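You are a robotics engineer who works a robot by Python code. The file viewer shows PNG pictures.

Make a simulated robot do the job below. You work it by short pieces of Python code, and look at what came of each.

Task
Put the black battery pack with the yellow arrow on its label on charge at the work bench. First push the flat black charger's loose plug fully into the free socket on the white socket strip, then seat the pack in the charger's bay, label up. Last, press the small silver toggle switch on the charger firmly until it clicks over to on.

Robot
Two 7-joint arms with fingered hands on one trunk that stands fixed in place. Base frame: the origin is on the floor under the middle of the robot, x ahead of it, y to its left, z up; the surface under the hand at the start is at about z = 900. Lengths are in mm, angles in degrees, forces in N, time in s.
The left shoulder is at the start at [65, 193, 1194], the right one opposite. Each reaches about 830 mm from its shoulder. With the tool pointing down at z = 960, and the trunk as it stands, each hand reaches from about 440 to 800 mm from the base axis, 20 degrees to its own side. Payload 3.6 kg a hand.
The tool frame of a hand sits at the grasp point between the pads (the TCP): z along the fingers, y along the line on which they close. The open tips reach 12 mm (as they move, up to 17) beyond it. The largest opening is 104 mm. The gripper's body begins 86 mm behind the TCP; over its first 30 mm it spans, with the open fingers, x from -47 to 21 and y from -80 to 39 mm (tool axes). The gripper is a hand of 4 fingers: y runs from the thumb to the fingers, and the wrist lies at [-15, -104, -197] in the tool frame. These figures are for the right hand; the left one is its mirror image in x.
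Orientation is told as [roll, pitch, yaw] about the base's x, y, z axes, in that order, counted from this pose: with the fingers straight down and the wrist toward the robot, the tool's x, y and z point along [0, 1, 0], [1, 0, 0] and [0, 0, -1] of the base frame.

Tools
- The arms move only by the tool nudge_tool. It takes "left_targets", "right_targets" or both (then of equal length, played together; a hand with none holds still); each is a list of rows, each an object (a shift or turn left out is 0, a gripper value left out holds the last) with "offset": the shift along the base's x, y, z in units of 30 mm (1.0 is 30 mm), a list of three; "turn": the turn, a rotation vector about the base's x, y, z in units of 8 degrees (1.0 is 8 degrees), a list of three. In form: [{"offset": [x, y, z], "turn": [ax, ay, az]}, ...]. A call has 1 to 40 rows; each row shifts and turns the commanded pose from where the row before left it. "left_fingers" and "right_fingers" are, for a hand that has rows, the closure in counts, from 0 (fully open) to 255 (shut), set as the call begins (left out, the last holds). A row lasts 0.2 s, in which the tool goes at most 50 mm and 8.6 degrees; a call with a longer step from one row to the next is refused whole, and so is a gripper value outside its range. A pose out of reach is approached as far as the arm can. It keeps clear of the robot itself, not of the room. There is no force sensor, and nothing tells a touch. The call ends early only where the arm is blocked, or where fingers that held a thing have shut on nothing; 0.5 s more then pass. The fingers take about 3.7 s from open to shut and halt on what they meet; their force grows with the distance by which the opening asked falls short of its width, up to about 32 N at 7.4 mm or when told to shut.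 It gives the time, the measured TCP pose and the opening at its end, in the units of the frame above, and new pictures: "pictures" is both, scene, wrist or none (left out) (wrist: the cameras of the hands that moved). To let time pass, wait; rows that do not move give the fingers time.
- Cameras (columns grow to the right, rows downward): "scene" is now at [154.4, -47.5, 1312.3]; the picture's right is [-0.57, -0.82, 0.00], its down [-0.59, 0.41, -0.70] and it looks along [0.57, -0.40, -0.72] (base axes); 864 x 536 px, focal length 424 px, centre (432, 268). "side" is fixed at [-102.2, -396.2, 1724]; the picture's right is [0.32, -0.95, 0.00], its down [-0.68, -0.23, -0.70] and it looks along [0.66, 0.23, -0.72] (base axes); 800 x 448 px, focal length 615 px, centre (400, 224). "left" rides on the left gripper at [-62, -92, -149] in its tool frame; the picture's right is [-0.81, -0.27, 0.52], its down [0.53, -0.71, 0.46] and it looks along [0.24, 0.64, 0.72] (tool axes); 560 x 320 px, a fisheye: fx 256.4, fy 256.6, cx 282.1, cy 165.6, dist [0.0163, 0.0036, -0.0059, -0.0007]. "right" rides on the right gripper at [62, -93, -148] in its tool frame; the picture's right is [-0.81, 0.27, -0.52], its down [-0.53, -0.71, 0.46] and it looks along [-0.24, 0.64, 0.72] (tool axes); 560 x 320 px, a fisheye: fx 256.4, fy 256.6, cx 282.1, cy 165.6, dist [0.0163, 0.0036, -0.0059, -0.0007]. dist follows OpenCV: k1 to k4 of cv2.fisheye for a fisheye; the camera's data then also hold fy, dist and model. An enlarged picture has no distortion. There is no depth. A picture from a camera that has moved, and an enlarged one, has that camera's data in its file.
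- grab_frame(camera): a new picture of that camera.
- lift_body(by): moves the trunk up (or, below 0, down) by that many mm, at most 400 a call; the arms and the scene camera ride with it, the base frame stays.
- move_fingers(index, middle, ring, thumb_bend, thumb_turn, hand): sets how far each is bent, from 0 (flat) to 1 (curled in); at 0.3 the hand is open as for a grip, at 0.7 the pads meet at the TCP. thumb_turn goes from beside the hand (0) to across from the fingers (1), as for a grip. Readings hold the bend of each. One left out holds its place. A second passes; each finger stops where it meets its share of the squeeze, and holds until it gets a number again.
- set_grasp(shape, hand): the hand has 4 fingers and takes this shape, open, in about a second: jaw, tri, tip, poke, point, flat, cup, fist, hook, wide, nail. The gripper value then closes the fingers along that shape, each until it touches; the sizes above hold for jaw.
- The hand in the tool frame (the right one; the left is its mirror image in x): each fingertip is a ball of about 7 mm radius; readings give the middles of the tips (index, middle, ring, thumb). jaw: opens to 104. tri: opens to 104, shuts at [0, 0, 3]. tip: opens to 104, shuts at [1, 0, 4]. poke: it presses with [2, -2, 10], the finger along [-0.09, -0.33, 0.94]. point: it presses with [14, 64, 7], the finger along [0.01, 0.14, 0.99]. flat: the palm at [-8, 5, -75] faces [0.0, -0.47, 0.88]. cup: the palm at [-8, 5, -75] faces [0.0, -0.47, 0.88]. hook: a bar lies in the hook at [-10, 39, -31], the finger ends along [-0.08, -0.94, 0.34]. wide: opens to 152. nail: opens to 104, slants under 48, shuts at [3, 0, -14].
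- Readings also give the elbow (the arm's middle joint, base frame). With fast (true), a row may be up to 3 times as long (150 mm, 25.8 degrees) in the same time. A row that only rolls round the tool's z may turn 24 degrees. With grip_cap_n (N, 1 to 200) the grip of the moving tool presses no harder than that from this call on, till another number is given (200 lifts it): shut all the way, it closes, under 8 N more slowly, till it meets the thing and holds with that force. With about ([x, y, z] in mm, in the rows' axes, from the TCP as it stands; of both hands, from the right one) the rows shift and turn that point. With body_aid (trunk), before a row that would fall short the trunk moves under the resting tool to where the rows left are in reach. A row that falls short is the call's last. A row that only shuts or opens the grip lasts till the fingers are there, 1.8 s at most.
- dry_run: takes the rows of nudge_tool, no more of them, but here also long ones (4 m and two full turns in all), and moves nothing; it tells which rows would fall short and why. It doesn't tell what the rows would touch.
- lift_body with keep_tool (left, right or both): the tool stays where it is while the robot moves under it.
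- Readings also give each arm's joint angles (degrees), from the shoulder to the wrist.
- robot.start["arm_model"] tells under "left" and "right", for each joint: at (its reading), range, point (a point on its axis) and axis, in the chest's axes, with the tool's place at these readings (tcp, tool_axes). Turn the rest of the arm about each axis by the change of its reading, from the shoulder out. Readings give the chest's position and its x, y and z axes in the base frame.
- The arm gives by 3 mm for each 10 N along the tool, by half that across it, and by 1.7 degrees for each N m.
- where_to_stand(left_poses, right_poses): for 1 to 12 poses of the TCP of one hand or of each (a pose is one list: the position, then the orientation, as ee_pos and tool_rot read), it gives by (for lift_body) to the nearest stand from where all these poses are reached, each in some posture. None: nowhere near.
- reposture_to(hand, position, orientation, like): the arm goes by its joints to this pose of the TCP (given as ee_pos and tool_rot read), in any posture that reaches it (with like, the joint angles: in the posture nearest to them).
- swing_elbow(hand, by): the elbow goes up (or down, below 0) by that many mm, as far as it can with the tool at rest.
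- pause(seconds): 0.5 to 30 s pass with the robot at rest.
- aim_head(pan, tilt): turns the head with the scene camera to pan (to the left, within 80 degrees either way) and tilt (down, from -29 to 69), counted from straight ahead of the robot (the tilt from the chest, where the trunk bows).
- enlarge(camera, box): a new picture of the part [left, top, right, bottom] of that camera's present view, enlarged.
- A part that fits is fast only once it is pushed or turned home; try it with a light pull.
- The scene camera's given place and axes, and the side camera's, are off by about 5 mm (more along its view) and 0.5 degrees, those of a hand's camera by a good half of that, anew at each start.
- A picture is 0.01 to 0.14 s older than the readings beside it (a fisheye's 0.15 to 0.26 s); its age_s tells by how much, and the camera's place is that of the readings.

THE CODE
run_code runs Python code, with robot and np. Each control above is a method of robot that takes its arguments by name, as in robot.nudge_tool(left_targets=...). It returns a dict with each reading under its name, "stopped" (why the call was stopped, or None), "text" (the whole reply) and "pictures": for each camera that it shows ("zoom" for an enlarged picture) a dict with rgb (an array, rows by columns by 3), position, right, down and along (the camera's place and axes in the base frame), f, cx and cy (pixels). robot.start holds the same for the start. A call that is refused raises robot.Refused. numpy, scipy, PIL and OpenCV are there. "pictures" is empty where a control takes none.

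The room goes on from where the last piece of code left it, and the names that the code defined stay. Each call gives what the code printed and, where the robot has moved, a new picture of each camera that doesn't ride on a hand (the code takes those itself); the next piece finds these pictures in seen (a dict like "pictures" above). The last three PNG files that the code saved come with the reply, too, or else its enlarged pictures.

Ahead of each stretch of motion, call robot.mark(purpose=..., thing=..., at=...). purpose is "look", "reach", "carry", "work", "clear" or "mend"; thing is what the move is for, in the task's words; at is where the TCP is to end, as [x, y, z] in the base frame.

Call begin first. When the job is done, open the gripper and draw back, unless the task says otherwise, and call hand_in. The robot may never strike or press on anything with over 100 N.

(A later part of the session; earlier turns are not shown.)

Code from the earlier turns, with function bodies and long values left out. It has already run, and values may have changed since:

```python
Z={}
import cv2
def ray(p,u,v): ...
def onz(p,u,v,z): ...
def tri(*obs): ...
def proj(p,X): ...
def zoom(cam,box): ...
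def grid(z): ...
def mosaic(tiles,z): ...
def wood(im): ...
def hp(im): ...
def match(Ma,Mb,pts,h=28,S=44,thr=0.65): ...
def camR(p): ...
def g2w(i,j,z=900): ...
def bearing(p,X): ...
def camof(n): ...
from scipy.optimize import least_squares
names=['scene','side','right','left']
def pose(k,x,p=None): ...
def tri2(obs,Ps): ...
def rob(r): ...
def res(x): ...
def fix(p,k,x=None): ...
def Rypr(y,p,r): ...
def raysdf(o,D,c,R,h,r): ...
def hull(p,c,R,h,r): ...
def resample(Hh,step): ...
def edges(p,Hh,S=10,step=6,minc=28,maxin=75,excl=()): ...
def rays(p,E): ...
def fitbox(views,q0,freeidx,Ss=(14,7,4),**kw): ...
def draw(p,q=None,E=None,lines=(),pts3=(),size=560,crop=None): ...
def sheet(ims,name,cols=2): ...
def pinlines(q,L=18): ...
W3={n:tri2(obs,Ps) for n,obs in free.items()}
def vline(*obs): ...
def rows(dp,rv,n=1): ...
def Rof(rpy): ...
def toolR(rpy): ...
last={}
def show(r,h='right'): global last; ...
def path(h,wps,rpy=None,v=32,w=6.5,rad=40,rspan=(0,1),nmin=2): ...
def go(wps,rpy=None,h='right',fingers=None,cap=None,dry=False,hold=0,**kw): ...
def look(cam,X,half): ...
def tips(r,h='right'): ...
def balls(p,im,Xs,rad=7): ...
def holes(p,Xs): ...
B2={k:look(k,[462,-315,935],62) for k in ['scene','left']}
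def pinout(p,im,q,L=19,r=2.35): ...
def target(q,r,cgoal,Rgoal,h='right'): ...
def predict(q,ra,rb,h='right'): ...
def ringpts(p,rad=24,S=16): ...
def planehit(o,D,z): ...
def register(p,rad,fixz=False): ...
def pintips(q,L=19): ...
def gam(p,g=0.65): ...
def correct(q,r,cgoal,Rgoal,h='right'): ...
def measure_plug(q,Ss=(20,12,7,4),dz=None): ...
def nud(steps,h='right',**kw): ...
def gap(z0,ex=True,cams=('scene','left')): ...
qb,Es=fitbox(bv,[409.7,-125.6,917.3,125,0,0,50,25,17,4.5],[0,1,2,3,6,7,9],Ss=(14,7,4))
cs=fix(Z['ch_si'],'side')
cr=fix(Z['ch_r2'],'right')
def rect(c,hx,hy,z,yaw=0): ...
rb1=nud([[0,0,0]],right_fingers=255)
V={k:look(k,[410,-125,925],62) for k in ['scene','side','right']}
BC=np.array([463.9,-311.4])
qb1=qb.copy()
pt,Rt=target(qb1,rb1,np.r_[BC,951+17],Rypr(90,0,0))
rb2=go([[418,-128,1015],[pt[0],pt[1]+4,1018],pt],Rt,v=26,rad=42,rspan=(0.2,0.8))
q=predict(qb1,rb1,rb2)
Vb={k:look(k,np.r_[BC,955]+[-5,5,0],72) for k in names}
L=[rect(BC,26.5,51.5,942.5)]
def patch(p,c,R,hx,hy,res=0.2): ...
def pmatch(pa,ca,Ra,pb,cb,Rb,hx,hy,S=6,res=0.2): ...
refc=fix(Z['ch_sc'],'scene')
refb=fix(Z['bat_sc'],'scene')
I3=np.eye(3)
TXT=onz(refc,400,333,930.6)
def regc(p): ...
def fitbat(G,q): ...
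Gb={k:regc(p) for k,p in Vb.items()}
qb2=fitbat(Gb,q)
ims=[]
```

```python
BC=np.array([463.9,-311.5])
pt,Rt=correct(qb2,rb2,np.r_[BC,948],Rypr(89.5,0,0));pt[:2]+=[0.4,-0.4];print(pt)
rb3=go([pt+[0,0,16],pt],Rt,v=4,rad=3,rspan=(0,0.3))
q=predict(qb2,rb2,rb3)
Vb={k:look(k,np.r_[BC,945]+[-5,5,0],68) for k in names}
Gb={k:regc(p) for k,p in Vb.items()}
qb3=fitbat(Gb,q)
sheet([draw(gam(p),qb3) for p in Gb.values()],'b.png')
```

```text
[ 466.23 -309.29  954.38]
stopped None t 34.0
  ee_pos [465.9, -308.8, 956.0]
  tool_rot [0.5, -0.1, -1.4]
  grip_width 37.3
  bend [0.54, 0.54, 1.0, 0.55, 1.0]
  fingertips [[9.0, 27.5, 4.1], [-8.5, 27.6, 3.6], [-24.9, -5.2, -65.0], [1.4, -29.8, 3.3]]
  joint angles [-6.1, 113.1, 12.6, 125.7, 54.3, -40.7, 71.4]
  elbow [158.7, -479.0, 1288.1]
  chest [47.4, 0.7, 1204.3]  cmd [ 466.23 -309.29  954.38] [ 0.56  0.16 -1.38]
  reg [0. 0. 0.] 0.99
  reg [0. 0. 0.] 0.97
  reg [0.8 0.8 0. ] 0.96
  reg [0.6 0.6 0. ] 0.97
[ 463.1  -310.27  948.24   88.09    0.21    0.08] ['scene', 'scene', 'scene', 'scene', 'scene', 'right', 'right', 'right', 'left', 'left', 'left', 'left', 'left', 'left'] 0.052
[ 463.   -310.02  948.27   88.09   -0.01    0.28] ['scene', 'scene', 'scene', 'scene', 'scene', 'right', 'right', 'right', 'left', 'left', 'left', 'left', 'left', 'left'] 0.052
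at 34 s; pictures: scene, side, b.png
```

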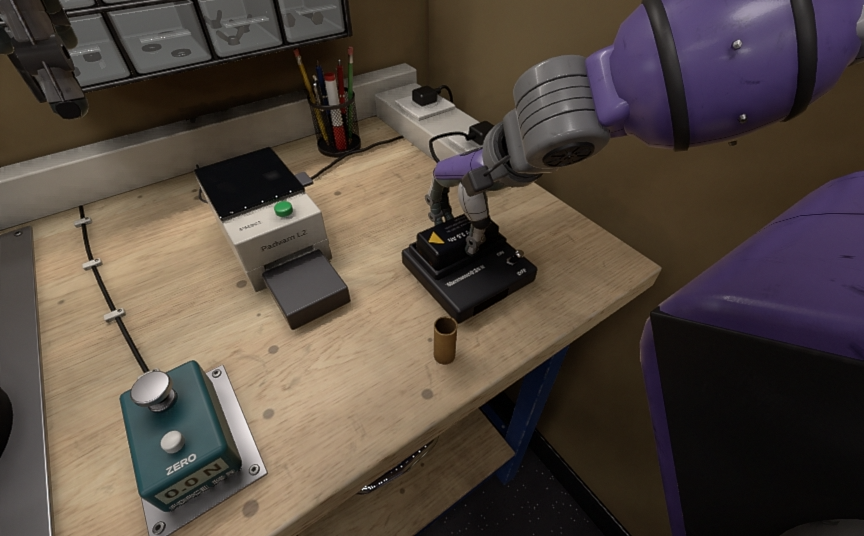

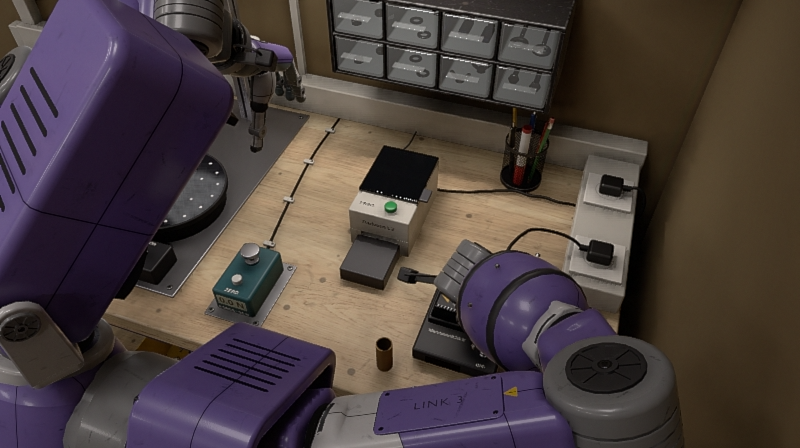

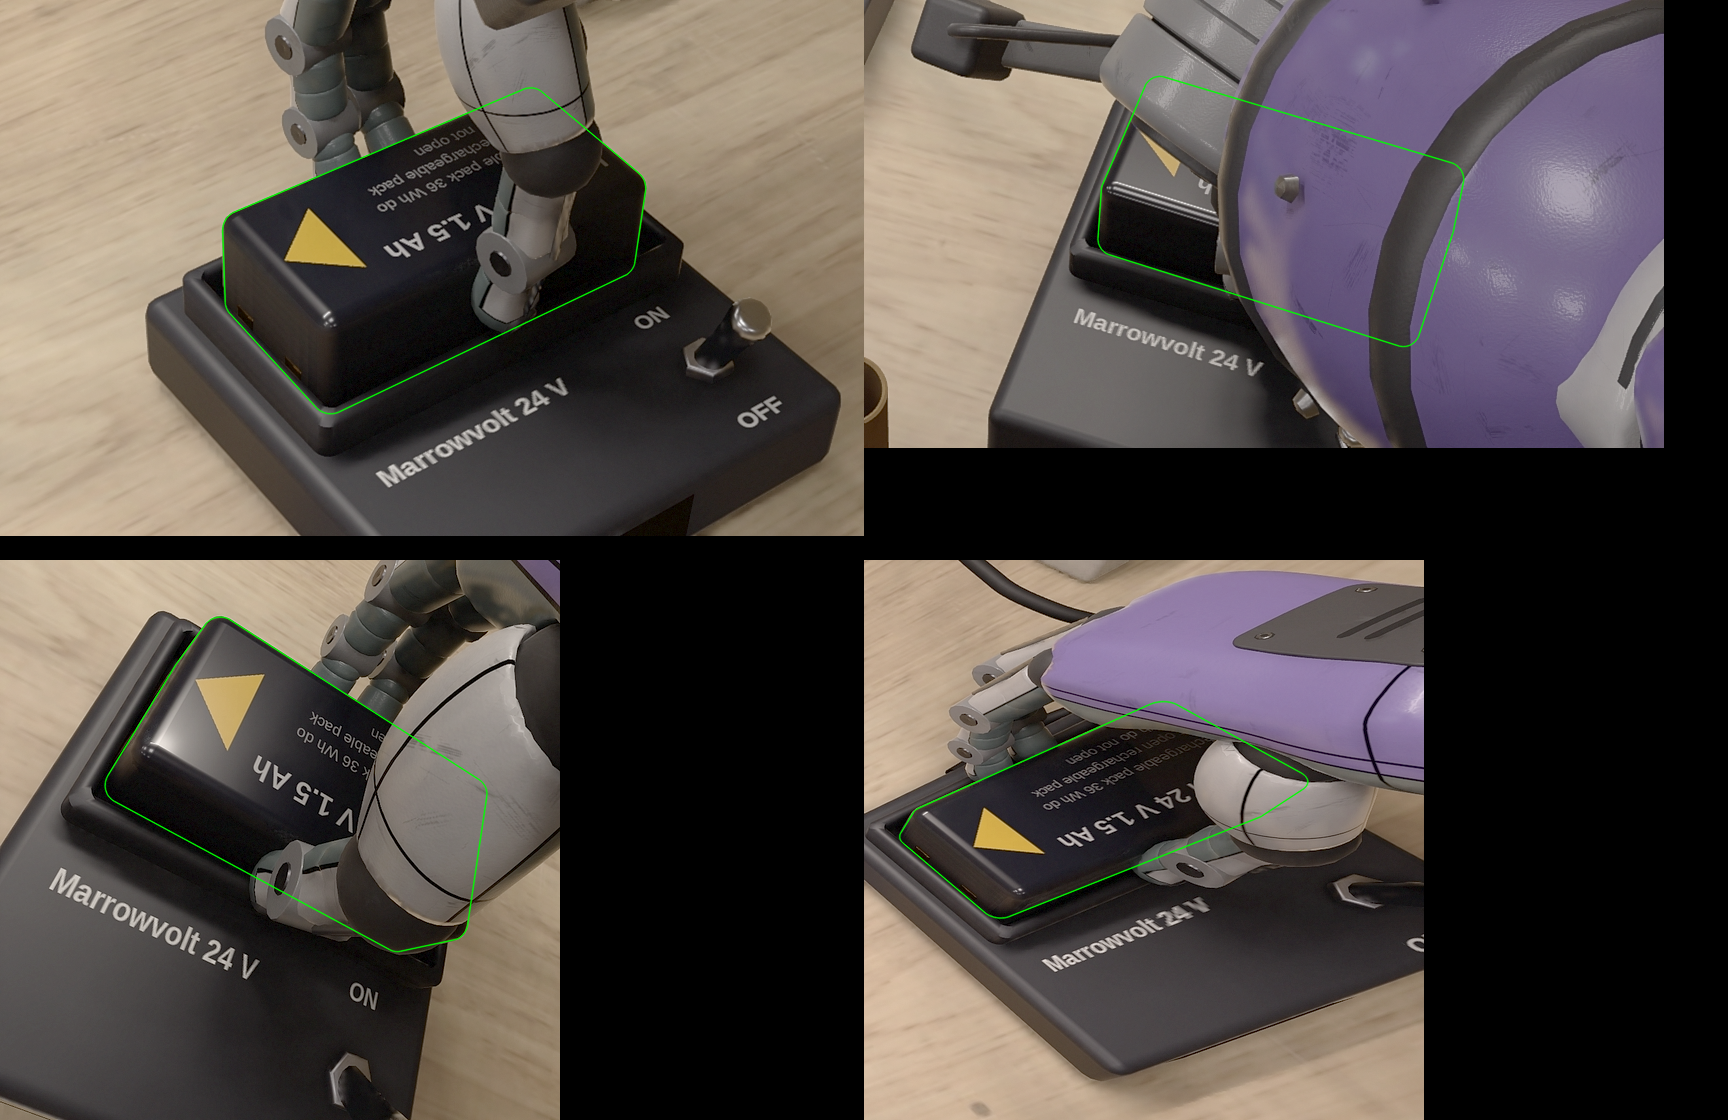

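```python
robot.mark(purpose='work',thing="press the battery pack home in the bay",at=[466.5,-310,954])
rb4=nud([[0.4,-0.8,-1,0,0,0.8],[0,0,-2],[0,0,-2]])
Vb={k:look(k,np.r_[BC,945]+[-5,5,0],68) for k in ['scene','right','left']}
Gb={k:regc(p) for k,p in Vb.items()}
qb4=fitbat(Gb,qb3)
K={k:look(k,[398,-351,944],26) for k in ['scene','side','left']}
sheet([gam(p)['rgb'] for p in K.values()],'k.png')
```

```text
stopped None t 34.8
  ee_pos [466.8, -308.0, 956.2]
  tool_rot [0.4, -0.1, -0.6]
  grip_width 37.3
  bend [0.54, 0.54, 1.0, 0.55, 1.0]
  fingertips [[9.0, 27.5, 4.1], [-8.4, 27.5, 2.9], [-24.9, -5.2, -65.0], [1.4, -29.8, 3.3]]
  joint angles [-6.2, 113.2, 12.4, 125.1, 54.6, -39.6, 70.3]
  elbow [156.8, -478.4, 1288.6]
  chest [45.4, 0.2, 1203.3]  cmd [ 466.63 -310.09  949.38] [ 0.56  0.16 -0.58]
  reg [-0.2  0.   0. ] 0.99
  reg [ 1.2 -0.2  0. ] 0.94
  reg [1.4 0.2 0. ] 0.98
[ 463.3  -309.57  948.43   88.61    0.01   -0.55] ['scene', 'scene', 'scene', 'scene', 'scene', 'right', 'right', 'right', 'left', 'left', 'left', 'left', 'left', 'left'] 0.102
[ 463.09 -309.53  948.41   88.71   -0.14    0.07] ['scene', 'scene', 'scene', 'scene', 'scene', 'right', 'right', 'right', 'left', 'left', 'left', 'left', 'left', 'left'] 0.065
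at 35 s; pictures: scene, side, k.png
```

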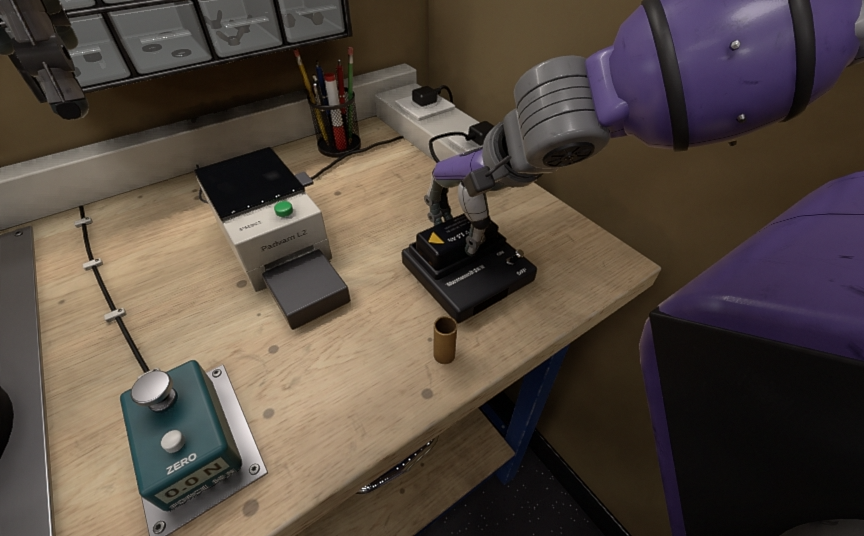

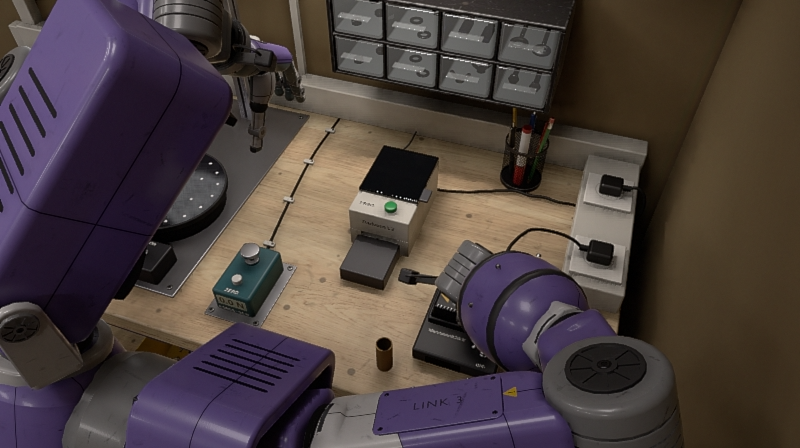

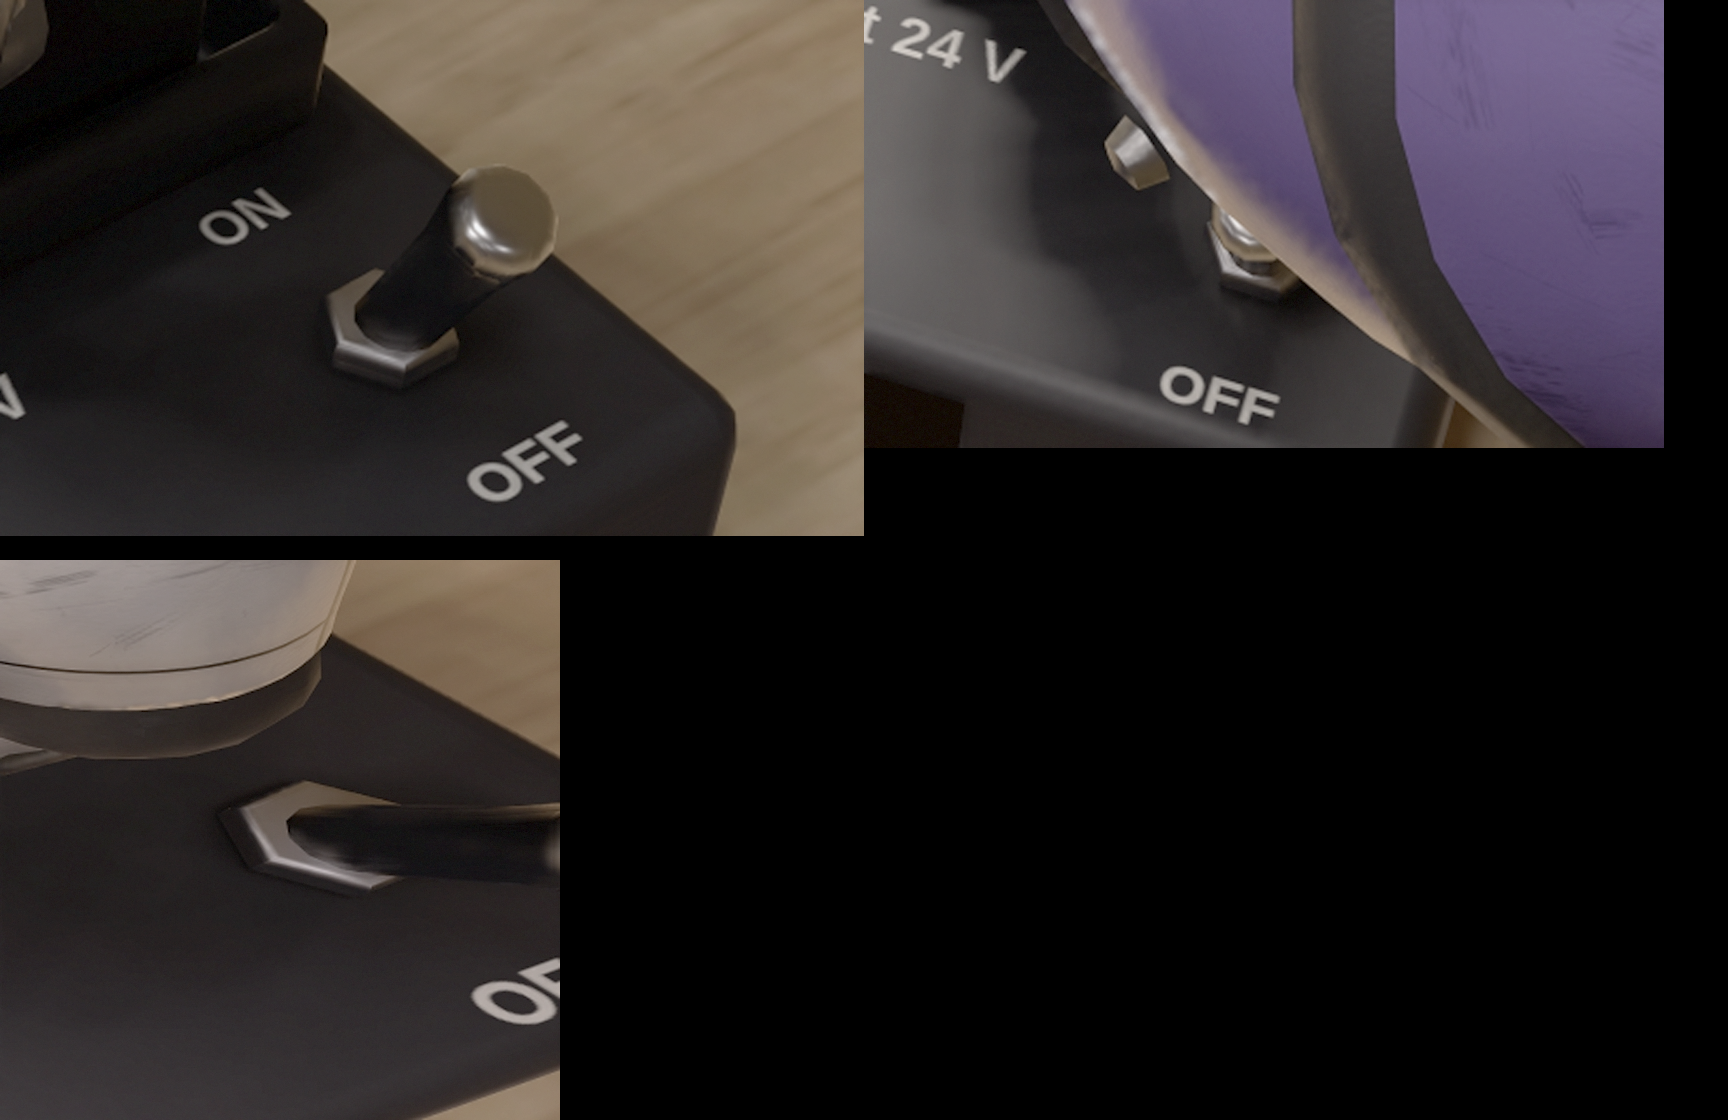

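```python
robot.mark(purpose='clear',thing="the battery pack, now seated",at=[466,-310,995])
r=nud([[0,0,2.5],[0,0,2.5],[0,0,0]],right_fingers=92)
robot.mark(purpose='reach',thing="the silver toggle switch, with the thumb",at=[414,-350,956])
go([[466,-311,1000],[416,-350,992],[414,-350,956]],[0,0,0],dry=True,rad=25,v=18)
r=go([[466,-311,1000],[416,-350,992]],[0,0,0],rad=25,v=18)
r=robot.move_fingers(index=0.95,middle=0.95,hand='right');show(r)
K={k:look(k,[395,-351,970],55) for k in names}
sheet([balls(p,gam(p)['rgb'].copy(),tips(last)) for p in K.values()],'k.png')
print(tips(last))
```

```text
stopped None t 35.9
  ee_pos [467.7, -310.4, 953.5]
  tool_rot [0.5, 0.1, -0.5]
  grip_width 66.0
  bend [0.44, 0.44, 0.98, 0.46, 0.99]
  fingertips [[9.7, 40.0, 3.3], [-8.1, 39.5, 3.8], [-24.8, -5.1, -59.8], [-0.3, -41.5, 2.3]]
  joint angles [-6.2, 113.1, 12.2, 125.1, 54.6, -39.5, 70.0]
  elbow [156.8, -478.4, 1288.6]
  chest [45.3, -0.4, 1203.2]  cmd [ 466.63 -310.09  954.38] [ 0.56  0.16 -0.58]
10 every row is in reach
right fingertips at the last pose, as now bent (base frame): [[454.0, -341.0, 953.0], [455.0, -358.0, 953.0], [407.0, -375.0, 1017.0], [372.0, -350.0, 953.0]]
stopped None t 38.0
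  ee_pos [415.7, -349.9, 992.4]
  tool_rot [0.1, -0.1, 0.1]
  grip_width 66.8
  bend [0.44, 0.44, 0.95, 0.45, 0.99]
  fingertips [[9.7, 40.0, 3.3], [-9.1, 41.6, 4.6], [-25.3, -7.9, -56.0], [0.0, -40.8, 2.8]]
  joint angles [33.6, 113.4, -23.0, 131.4, 66.0, -36.6, 55.1]
  elbow [76.9, -481.8, 1310.0]
  chest [45.4, -0.4, 1202.7]  cmd [ 416. -350.  992.] [0. 0. 0.]
stopped None t 39.3
  ee_pos [415.9, -349.9, 992.4]
  tool_rot [0.1, -0.1, 0.1]
  grip_width 17.8
  bend [0.81, 0.82, 0.95, 0.54, 0.99]
  fingertips [[3.8, -13.9, -15.0], [-9.3, -9.3, -21.8], [-25.3, -7.9, -56.0], [0.0, -40.8, 2.8]]
  joint angles [33.5, 113.4, -22.9, 131.4, 66.1, -36.6, 55.0]
  elbow [76.9, -481.8, 1310.0]
  chest [45.3, -0.4, 1202.7]  cmd [ 416. -350.  992.] [0. 0. 0.]
[[ 401.97 -346.15 1007.38]
 [ 406.58 -359.25 1014.17]
 [ 407.95 -375.31 1048.34]
 [ 375.11 -349.97  989.53]]
at 39 s; pictures: scene, side, k.png
```

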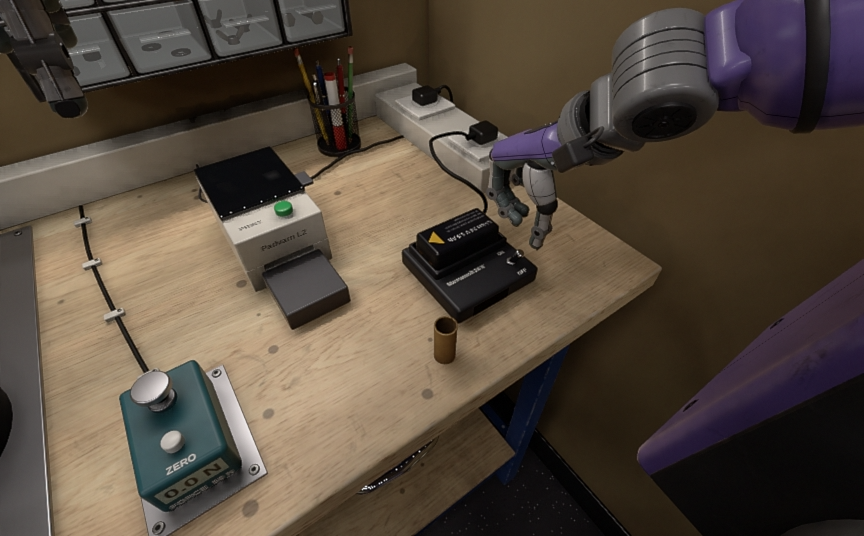

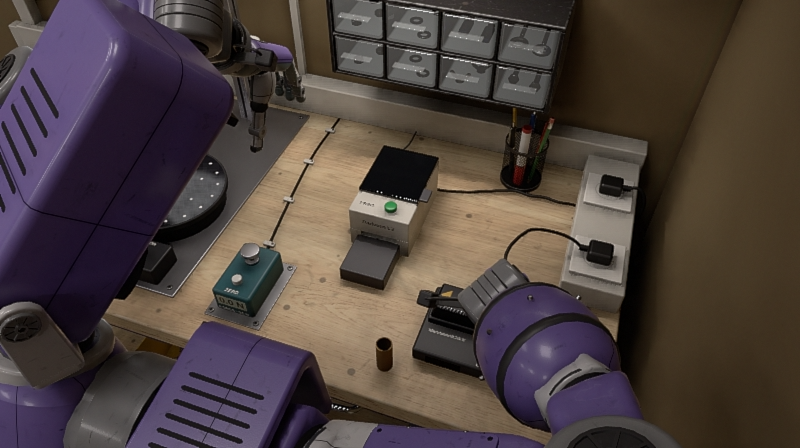

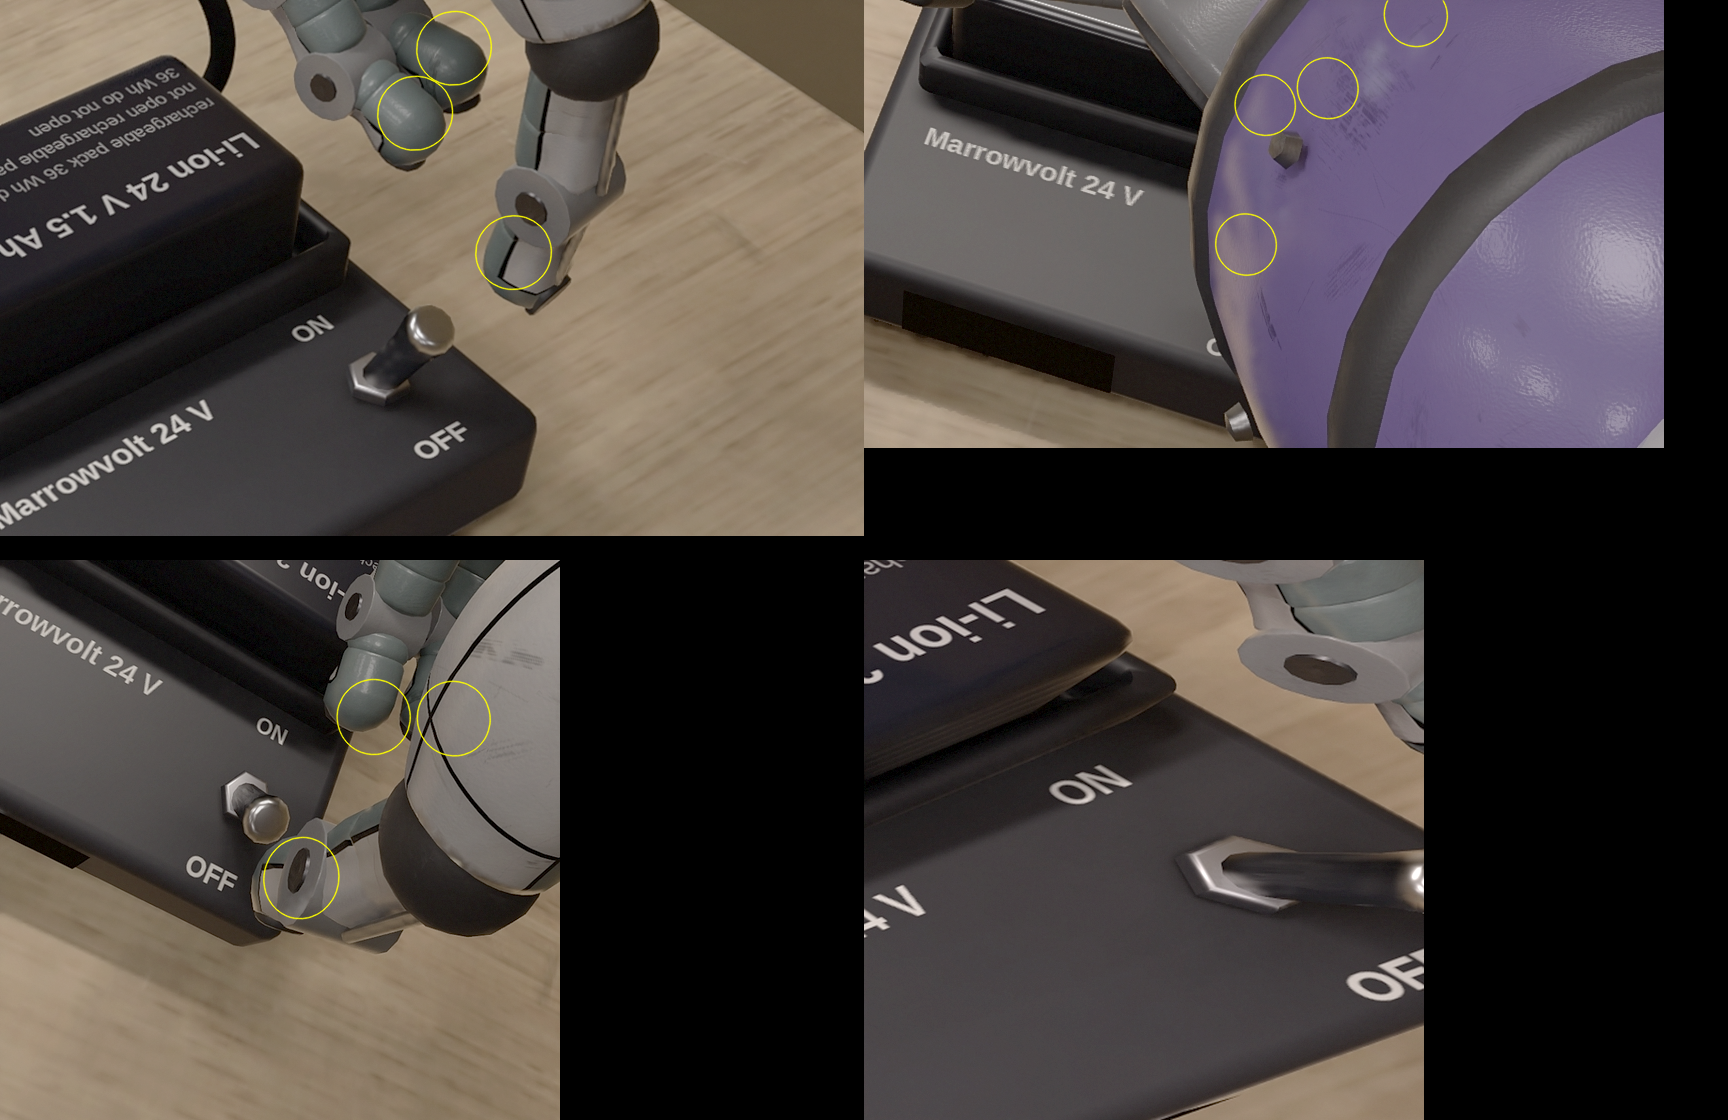

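```python
g=robot.grab_frame(camera='scene');print(g['text'][:1500])
K={k:look(k,[395,-351,975],55) for k in ['scene','right']}
print(robot.dry_run(right_targets=[{'offset':[0,0,0]}])['text'])
K={k:regc(p) if False else p for k,p in K.items()}
sheet([balls(p,draw(gam(p),pts3=[W3['knob'],W3['ON'],W3['OFF']]),tips(last)[3:]) for p in K.values()],'k.png')
Vb={k:look(k,np.r_[BC,945]+[-12,5,0],70) for k in ['scene','right','left']}
Gb={k:regc(p) for k,p in Vb.items()}
qb5=fitbat(Gb,qb4)
```

```text
taken
every row is in reach
right fingertips at the last pose, as now bent (base frame): [[402.0, -346.0, 1007.0], [406.0, -360.0, 1013.0], [408.0, -375.0, 1048.0], [375.0, -350.0, 989.0]]
  reg [0. 0. 0.] 0.99
  reg [2.4 0.6 0. ] 0.94
  reg [1.4 0.4 0. ] 0.97
[ 463.3  -309.82  948.15   88.61    0.12    0.05] ['scene', 'scene', 'scene', 'scene', 'scene', 'scene', 'right', 'right', 'right', 'right', 'right', 'right', 'left', 'left', 'left', 'left', 'left', 'left'] 0.032
[ 463.21 -309.79  948.16   88.63    0.02    0.32] ['scene', 'scene', 'scene', 'scene', 'scene', 'scene', 'right', 'right', 'right', 'right', 'right', 'right', 'left', 'left', 'left', 'left', 'left', 'left'] 0.029
at 39 s; pictures: scene, side, k.png
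```

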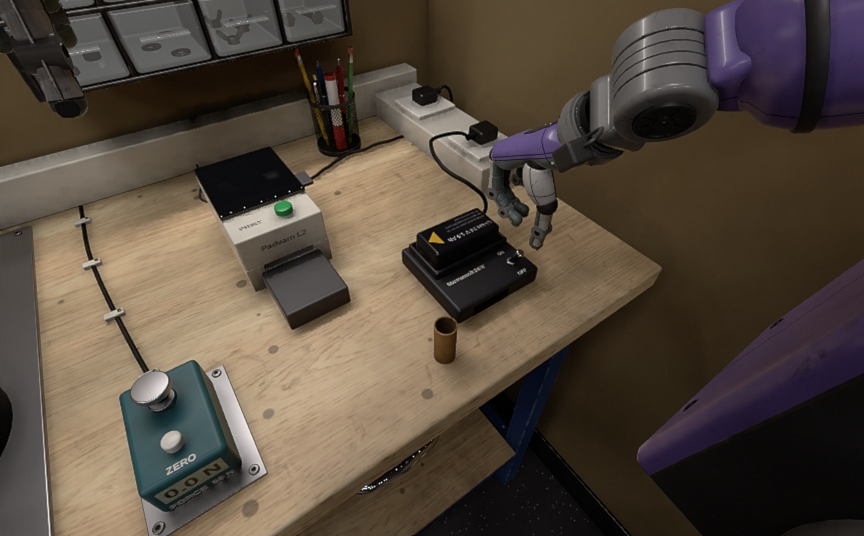

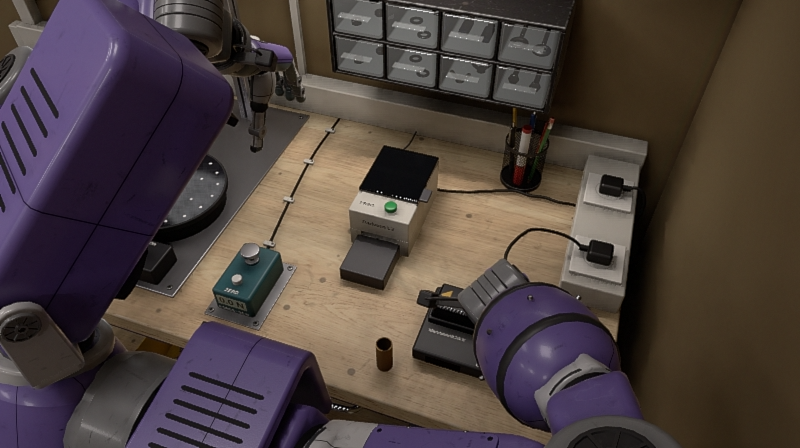

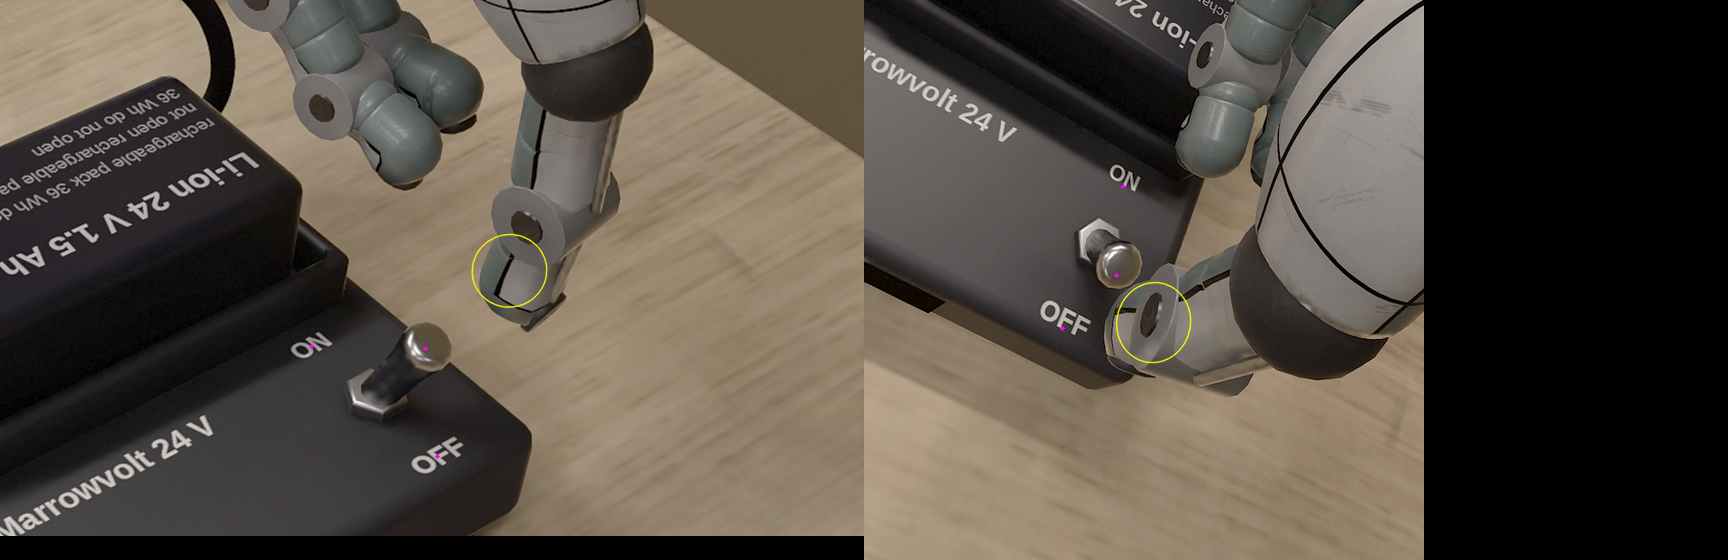

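```python
Tk=toolR([0,-10,0]);th=np.array([0,-41.2,2.8])
p0=np.array([377.5,-350.4,954.0])-Tk@th;print(p0)
go([p0,p0+[28,0,0]],[0,-10,0],dry=True,v=10,rspan=(0,.5))
robot.mark(purpose='reach',thing="the silver toggle switch, with the thumb",at=p0.tolist())
r=go([p0],[0,-10,0],v=10,w=4)
print(tips(last))
K={k:look(k,[398,-351,955],42) for k in ['scene','right']}
sheet([balls(p,draw(gam(p),pts3=[W3['knob'],W3['ON'],W3['OFF']]),tips(last)[3:]) for p in K.values()],'k.png')
```

```text
[ 417.59 -350.4   963.91]
7 every row is in reach
right fingertips at the last pose, as now bent (base frame): [[429.0, -346.0, 976.0], [432.0, -360.0, 983.0], [429.0, -375.0, 1018.0], [406.0, -350.0, 954.0]]
stopped None t 40.6
  ee_pos [416.3, -350.1, 963.3]
  tool_rot [0.0, -10.1, 0.1]
  grip_width 32.4
  bend [0.9, 0.95, 0.95, 0.4, 1.0]
  fingertips [[4.2, -16.7, -37.9], [-9.2, -11.3, -49.3], [-25.3, -7.9, -56.0], [0.0, -40.8, 2.8]]
  joint angles [46.2, 107.7, -43.3, 135.6, 34.0, -33.6, 74.2]
  elbow [56.1, -495.5, 1271.8]
  chest [45.3, -0.4, 1202.7]  cmd [ 417.59 -350.4   963.91] [  0. -10.   0.]
[[ 393.21 -345.94  997.68]
 [ 396.55 -359.33 1009.85]
 [ 398.75 -375.43 1017.05]
 [ 376.62 -350.17  953.39]]
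at 41 s; pictures: scene, side, k.png
```

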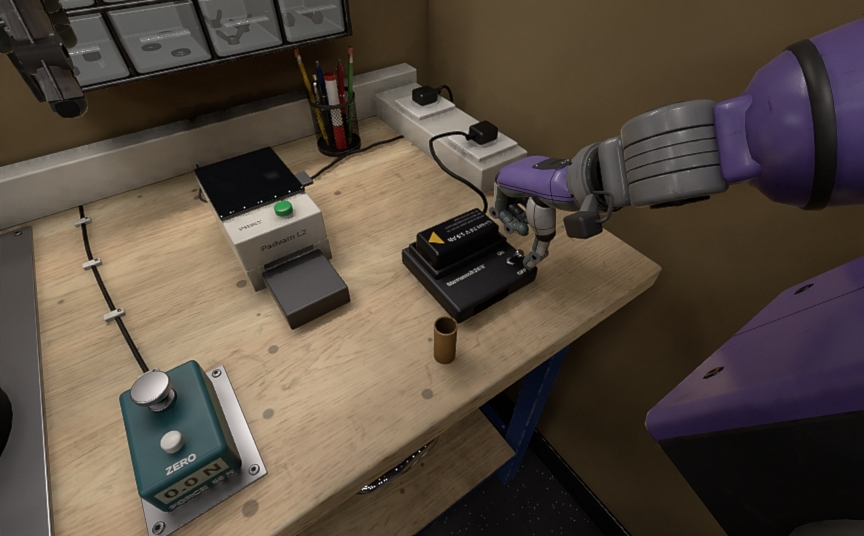

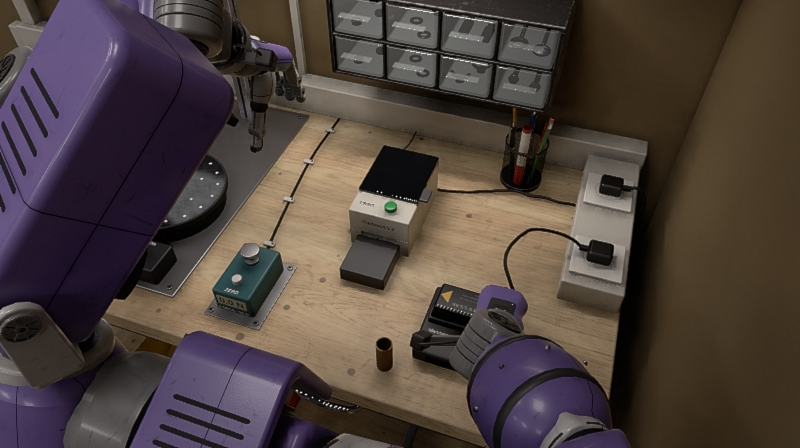

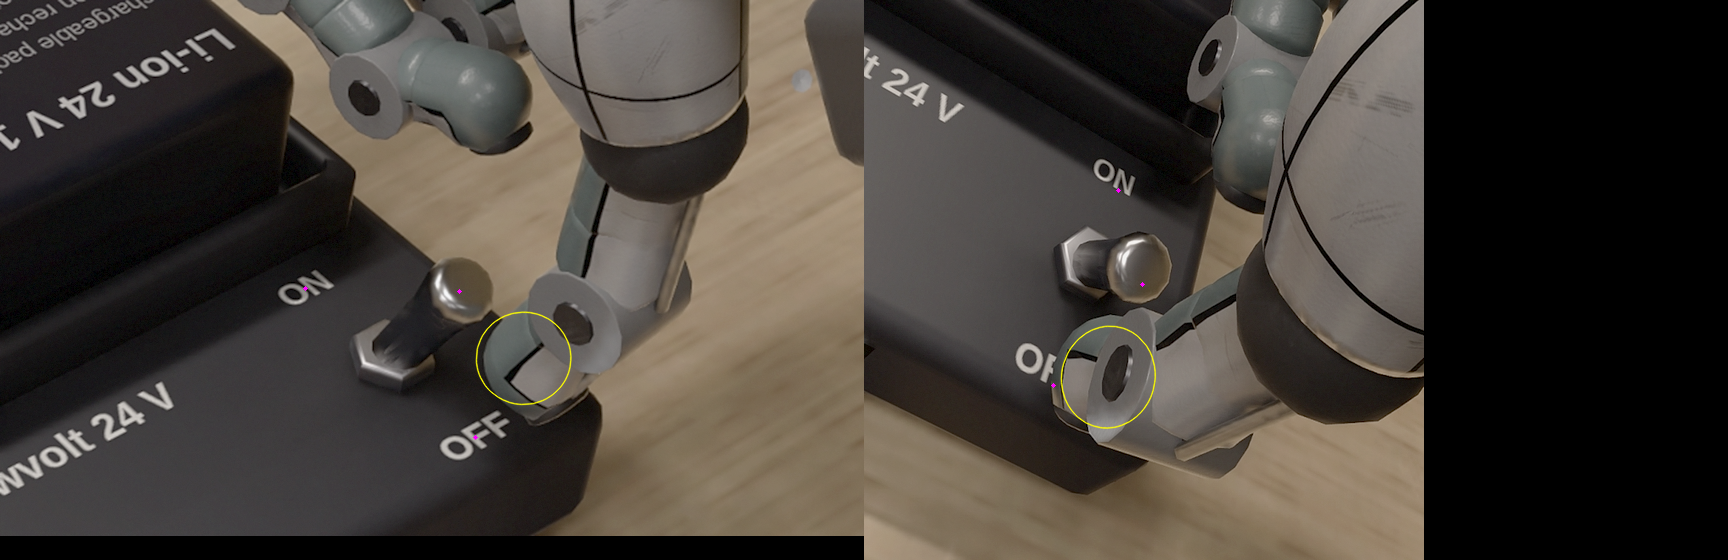

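```python
robot.mark(purpose='work',thing="press the toggle switch over to on",at=(p0+[24,0,2]).tolist())
r=nud([[3,0,0],[4,0,0],[4,0,1.2],[4,0,0.8],[4,0,0],[3,0,0],[2,0,0]])
print(tips(last))
K={k:look(k,[404,-351,950],42) for k in ['scene','right','left']}
sheet([draw(gam(p),pts3=[W3['knob'],W3['ON'],W3['OFF'],np.array([414.2,-351.1,955.2])]) for p in K.values()],'k.png')
```

```text
stopped None t 42.4
  ee_pos [441.8, -350.0, 966.1]
  tool_rot [0.0, -9.9, 0.1]
  grip_width 44.6
  bend [0.95, 0.95, 0.95, 0.39, 1.0]
  fingertips [[5.5, -12.1, -49.3], [-9.2, -11.3, -49.3], [-25.3, -7.9, -56.0], [0.0, -40.8, 2.8]]
  joint angles [42.5, 102.7, -35.5, 131.6, 40.7, -36.9, 66.6]
  elbow [73.3, -498.8, 1248.7]
  chest [45.4, -0.5, 1202.7]  cmd [ 441.59 -350.4   965.91] [  0. -10.   0.]
[[ 421.39 -344.54 1012.59]
 [ 422.21 -359.23 1012.72]
 [ 424.43 -375.33 1019.91]
 [ 402.09 -350.07  956.33]]
at 42 s; pictures: scene, side, k.png
```

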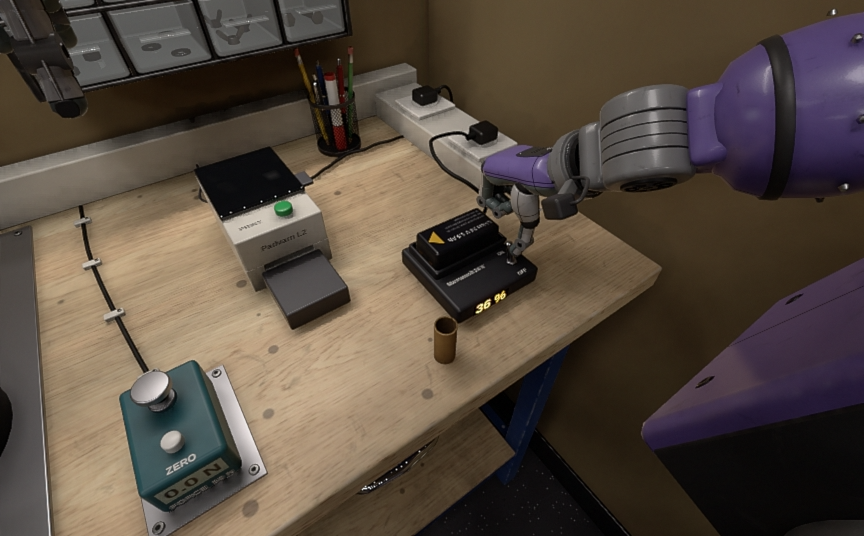

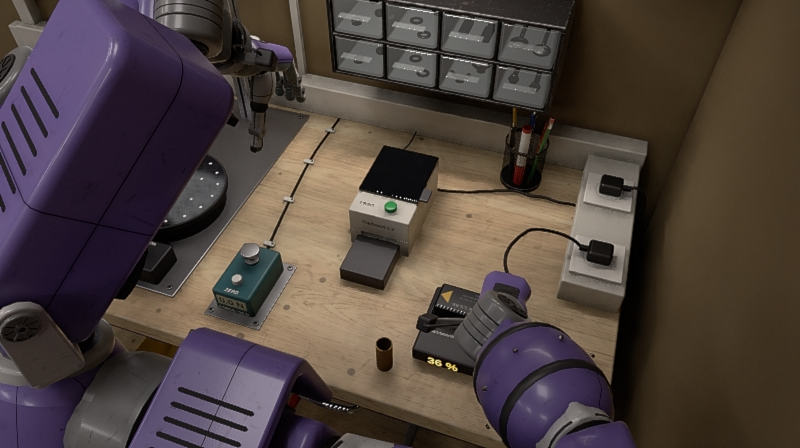

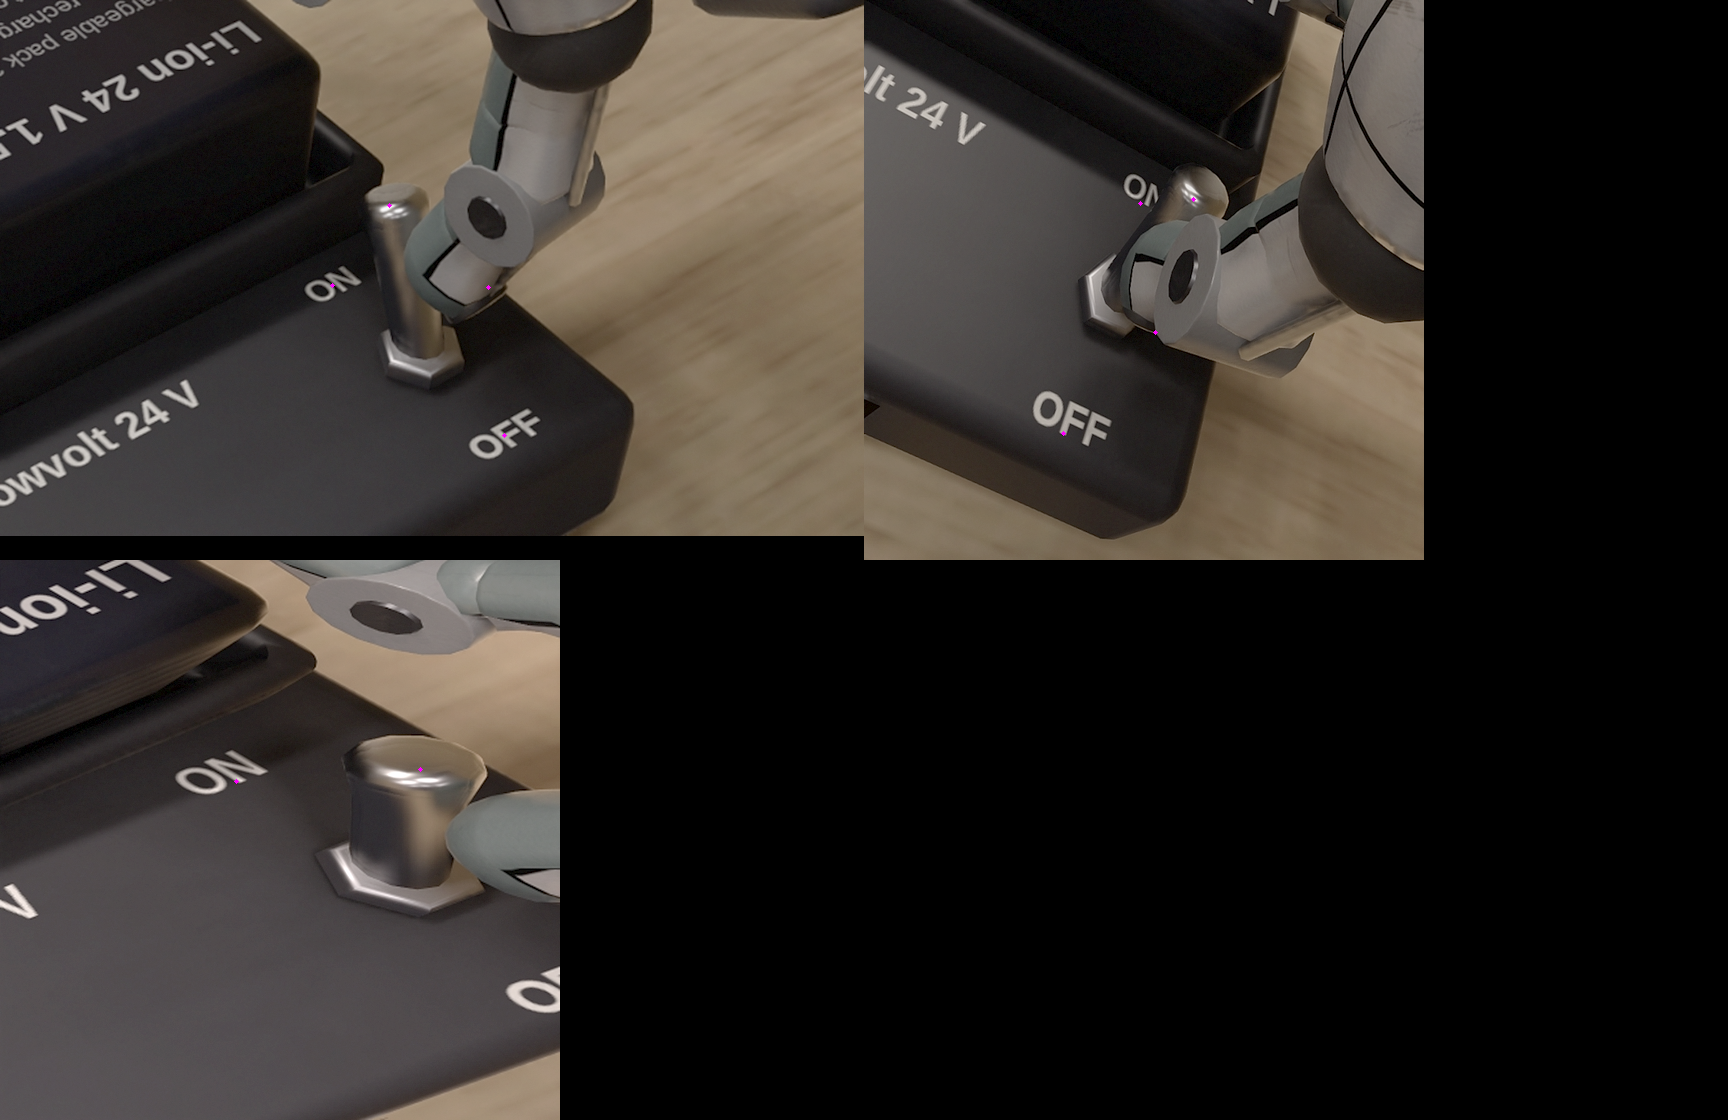

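```python
robot.mark(purpose='clear',thing="the charger",at=[425,-360,1110])
r=go([[430,-352,1015]],[0,-6,0],v=20)
r=go([[425,-360,1110]],[0,0,0],v=16,fingers=0)
gap(972.3,ex=False,cams=('scene','side'))
F={k:look(k,[440,-315,935],80) for k in ['scene','side','right','left']}
Gb={k:regc(F[k]) for k in ['scene','right','left']}
qb6=fitbat(Gb,qb5)
sheet([gam(p,0.8)['rgb'] for p in F.values()],'k.png')
```

```text
stopped None t 43.7
  ee_pos [429.7, -350.3, 1015.2]
  tool_rot [-0.1, -5.9, 0.1]
  grip_width 44.6
  bend [0.95, 0.95, 0.95, 0.4, 1.0]
  fingertips [[5.5, -12.1, -49.3], [-9.2, -11.3, -49.3], [-25.3, -7.9, -56.0], [0.0, -40.8, 2.8]]
  joint angles [41.2, 112.0, -26.8, 132.5, 61.3, -36.6, 57.3]
  elbow [62.9, -485.8, 1300.8]
  chest [45.4, -0.4, 1202.7]  cmd [ 430. -352. 1015.] [ 0. -6.  0.]
stopped None t 45.7
  ee_pos [424.9, -360.4, 1110.6]
  tool_rot [-0.1, -0.2, 0.1]
  grip_width 102.2
  bend [0.3, 0.3, 0.95, 0.3, 0.97]
  fingertips [[8.0, 58.5, 3.1], [-8.5, 58.4, 3.6], [-25.3, -7.9, -56.0], [-0.3, -60.7, 1.4]]
  joint angles [41.7, 122.6, -13.3, 124.0, 99.8, -43.8, 32.2]
  elbow [45.5, -458.8, 1358.5]
  chest [45.2, -0.4, 1203.1]  cmd [ 425. -360. 1110.] [0. 0. 0.]
fit [ 625.51 -486.1   971.95  -90.      0.      0.     19.88   17.84   11.85
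    5.97] med 0.162 [164]
scene gap -0.05
fit [ 625.51 -486.1   972.56  -90.      0.      0.     19.88   17.84   11.85
    5.97] med 0.163 [6]
side gap 0.56
  reg [0. 0. 0.] 0.99
  reg [2.  0.8 0. ] 0.94
  reg [1.6 0.  0. ] 0.97
[ 463.42 -309.87  948.19   88.7     0.11   -0.22] ['scene', 'scene', 'scene', 'scene', 'scene', 'scene', 'right', 'right', 'right', 'right', 'left', 'left', 'left', 'left', 'left', 'left'] 0.065
[ 463.23 -309.87  948.12   88.58    0.04    0.46] ['scene', 'scene', 'scene', 'scene', 'scene', 'scene', 'right', 'right', 'right', 'right', 'left', 'left', 'left', 'left', 'left', 'left'] 0.043
at 46 s; pictures: scene, side, v.png, k.png
```

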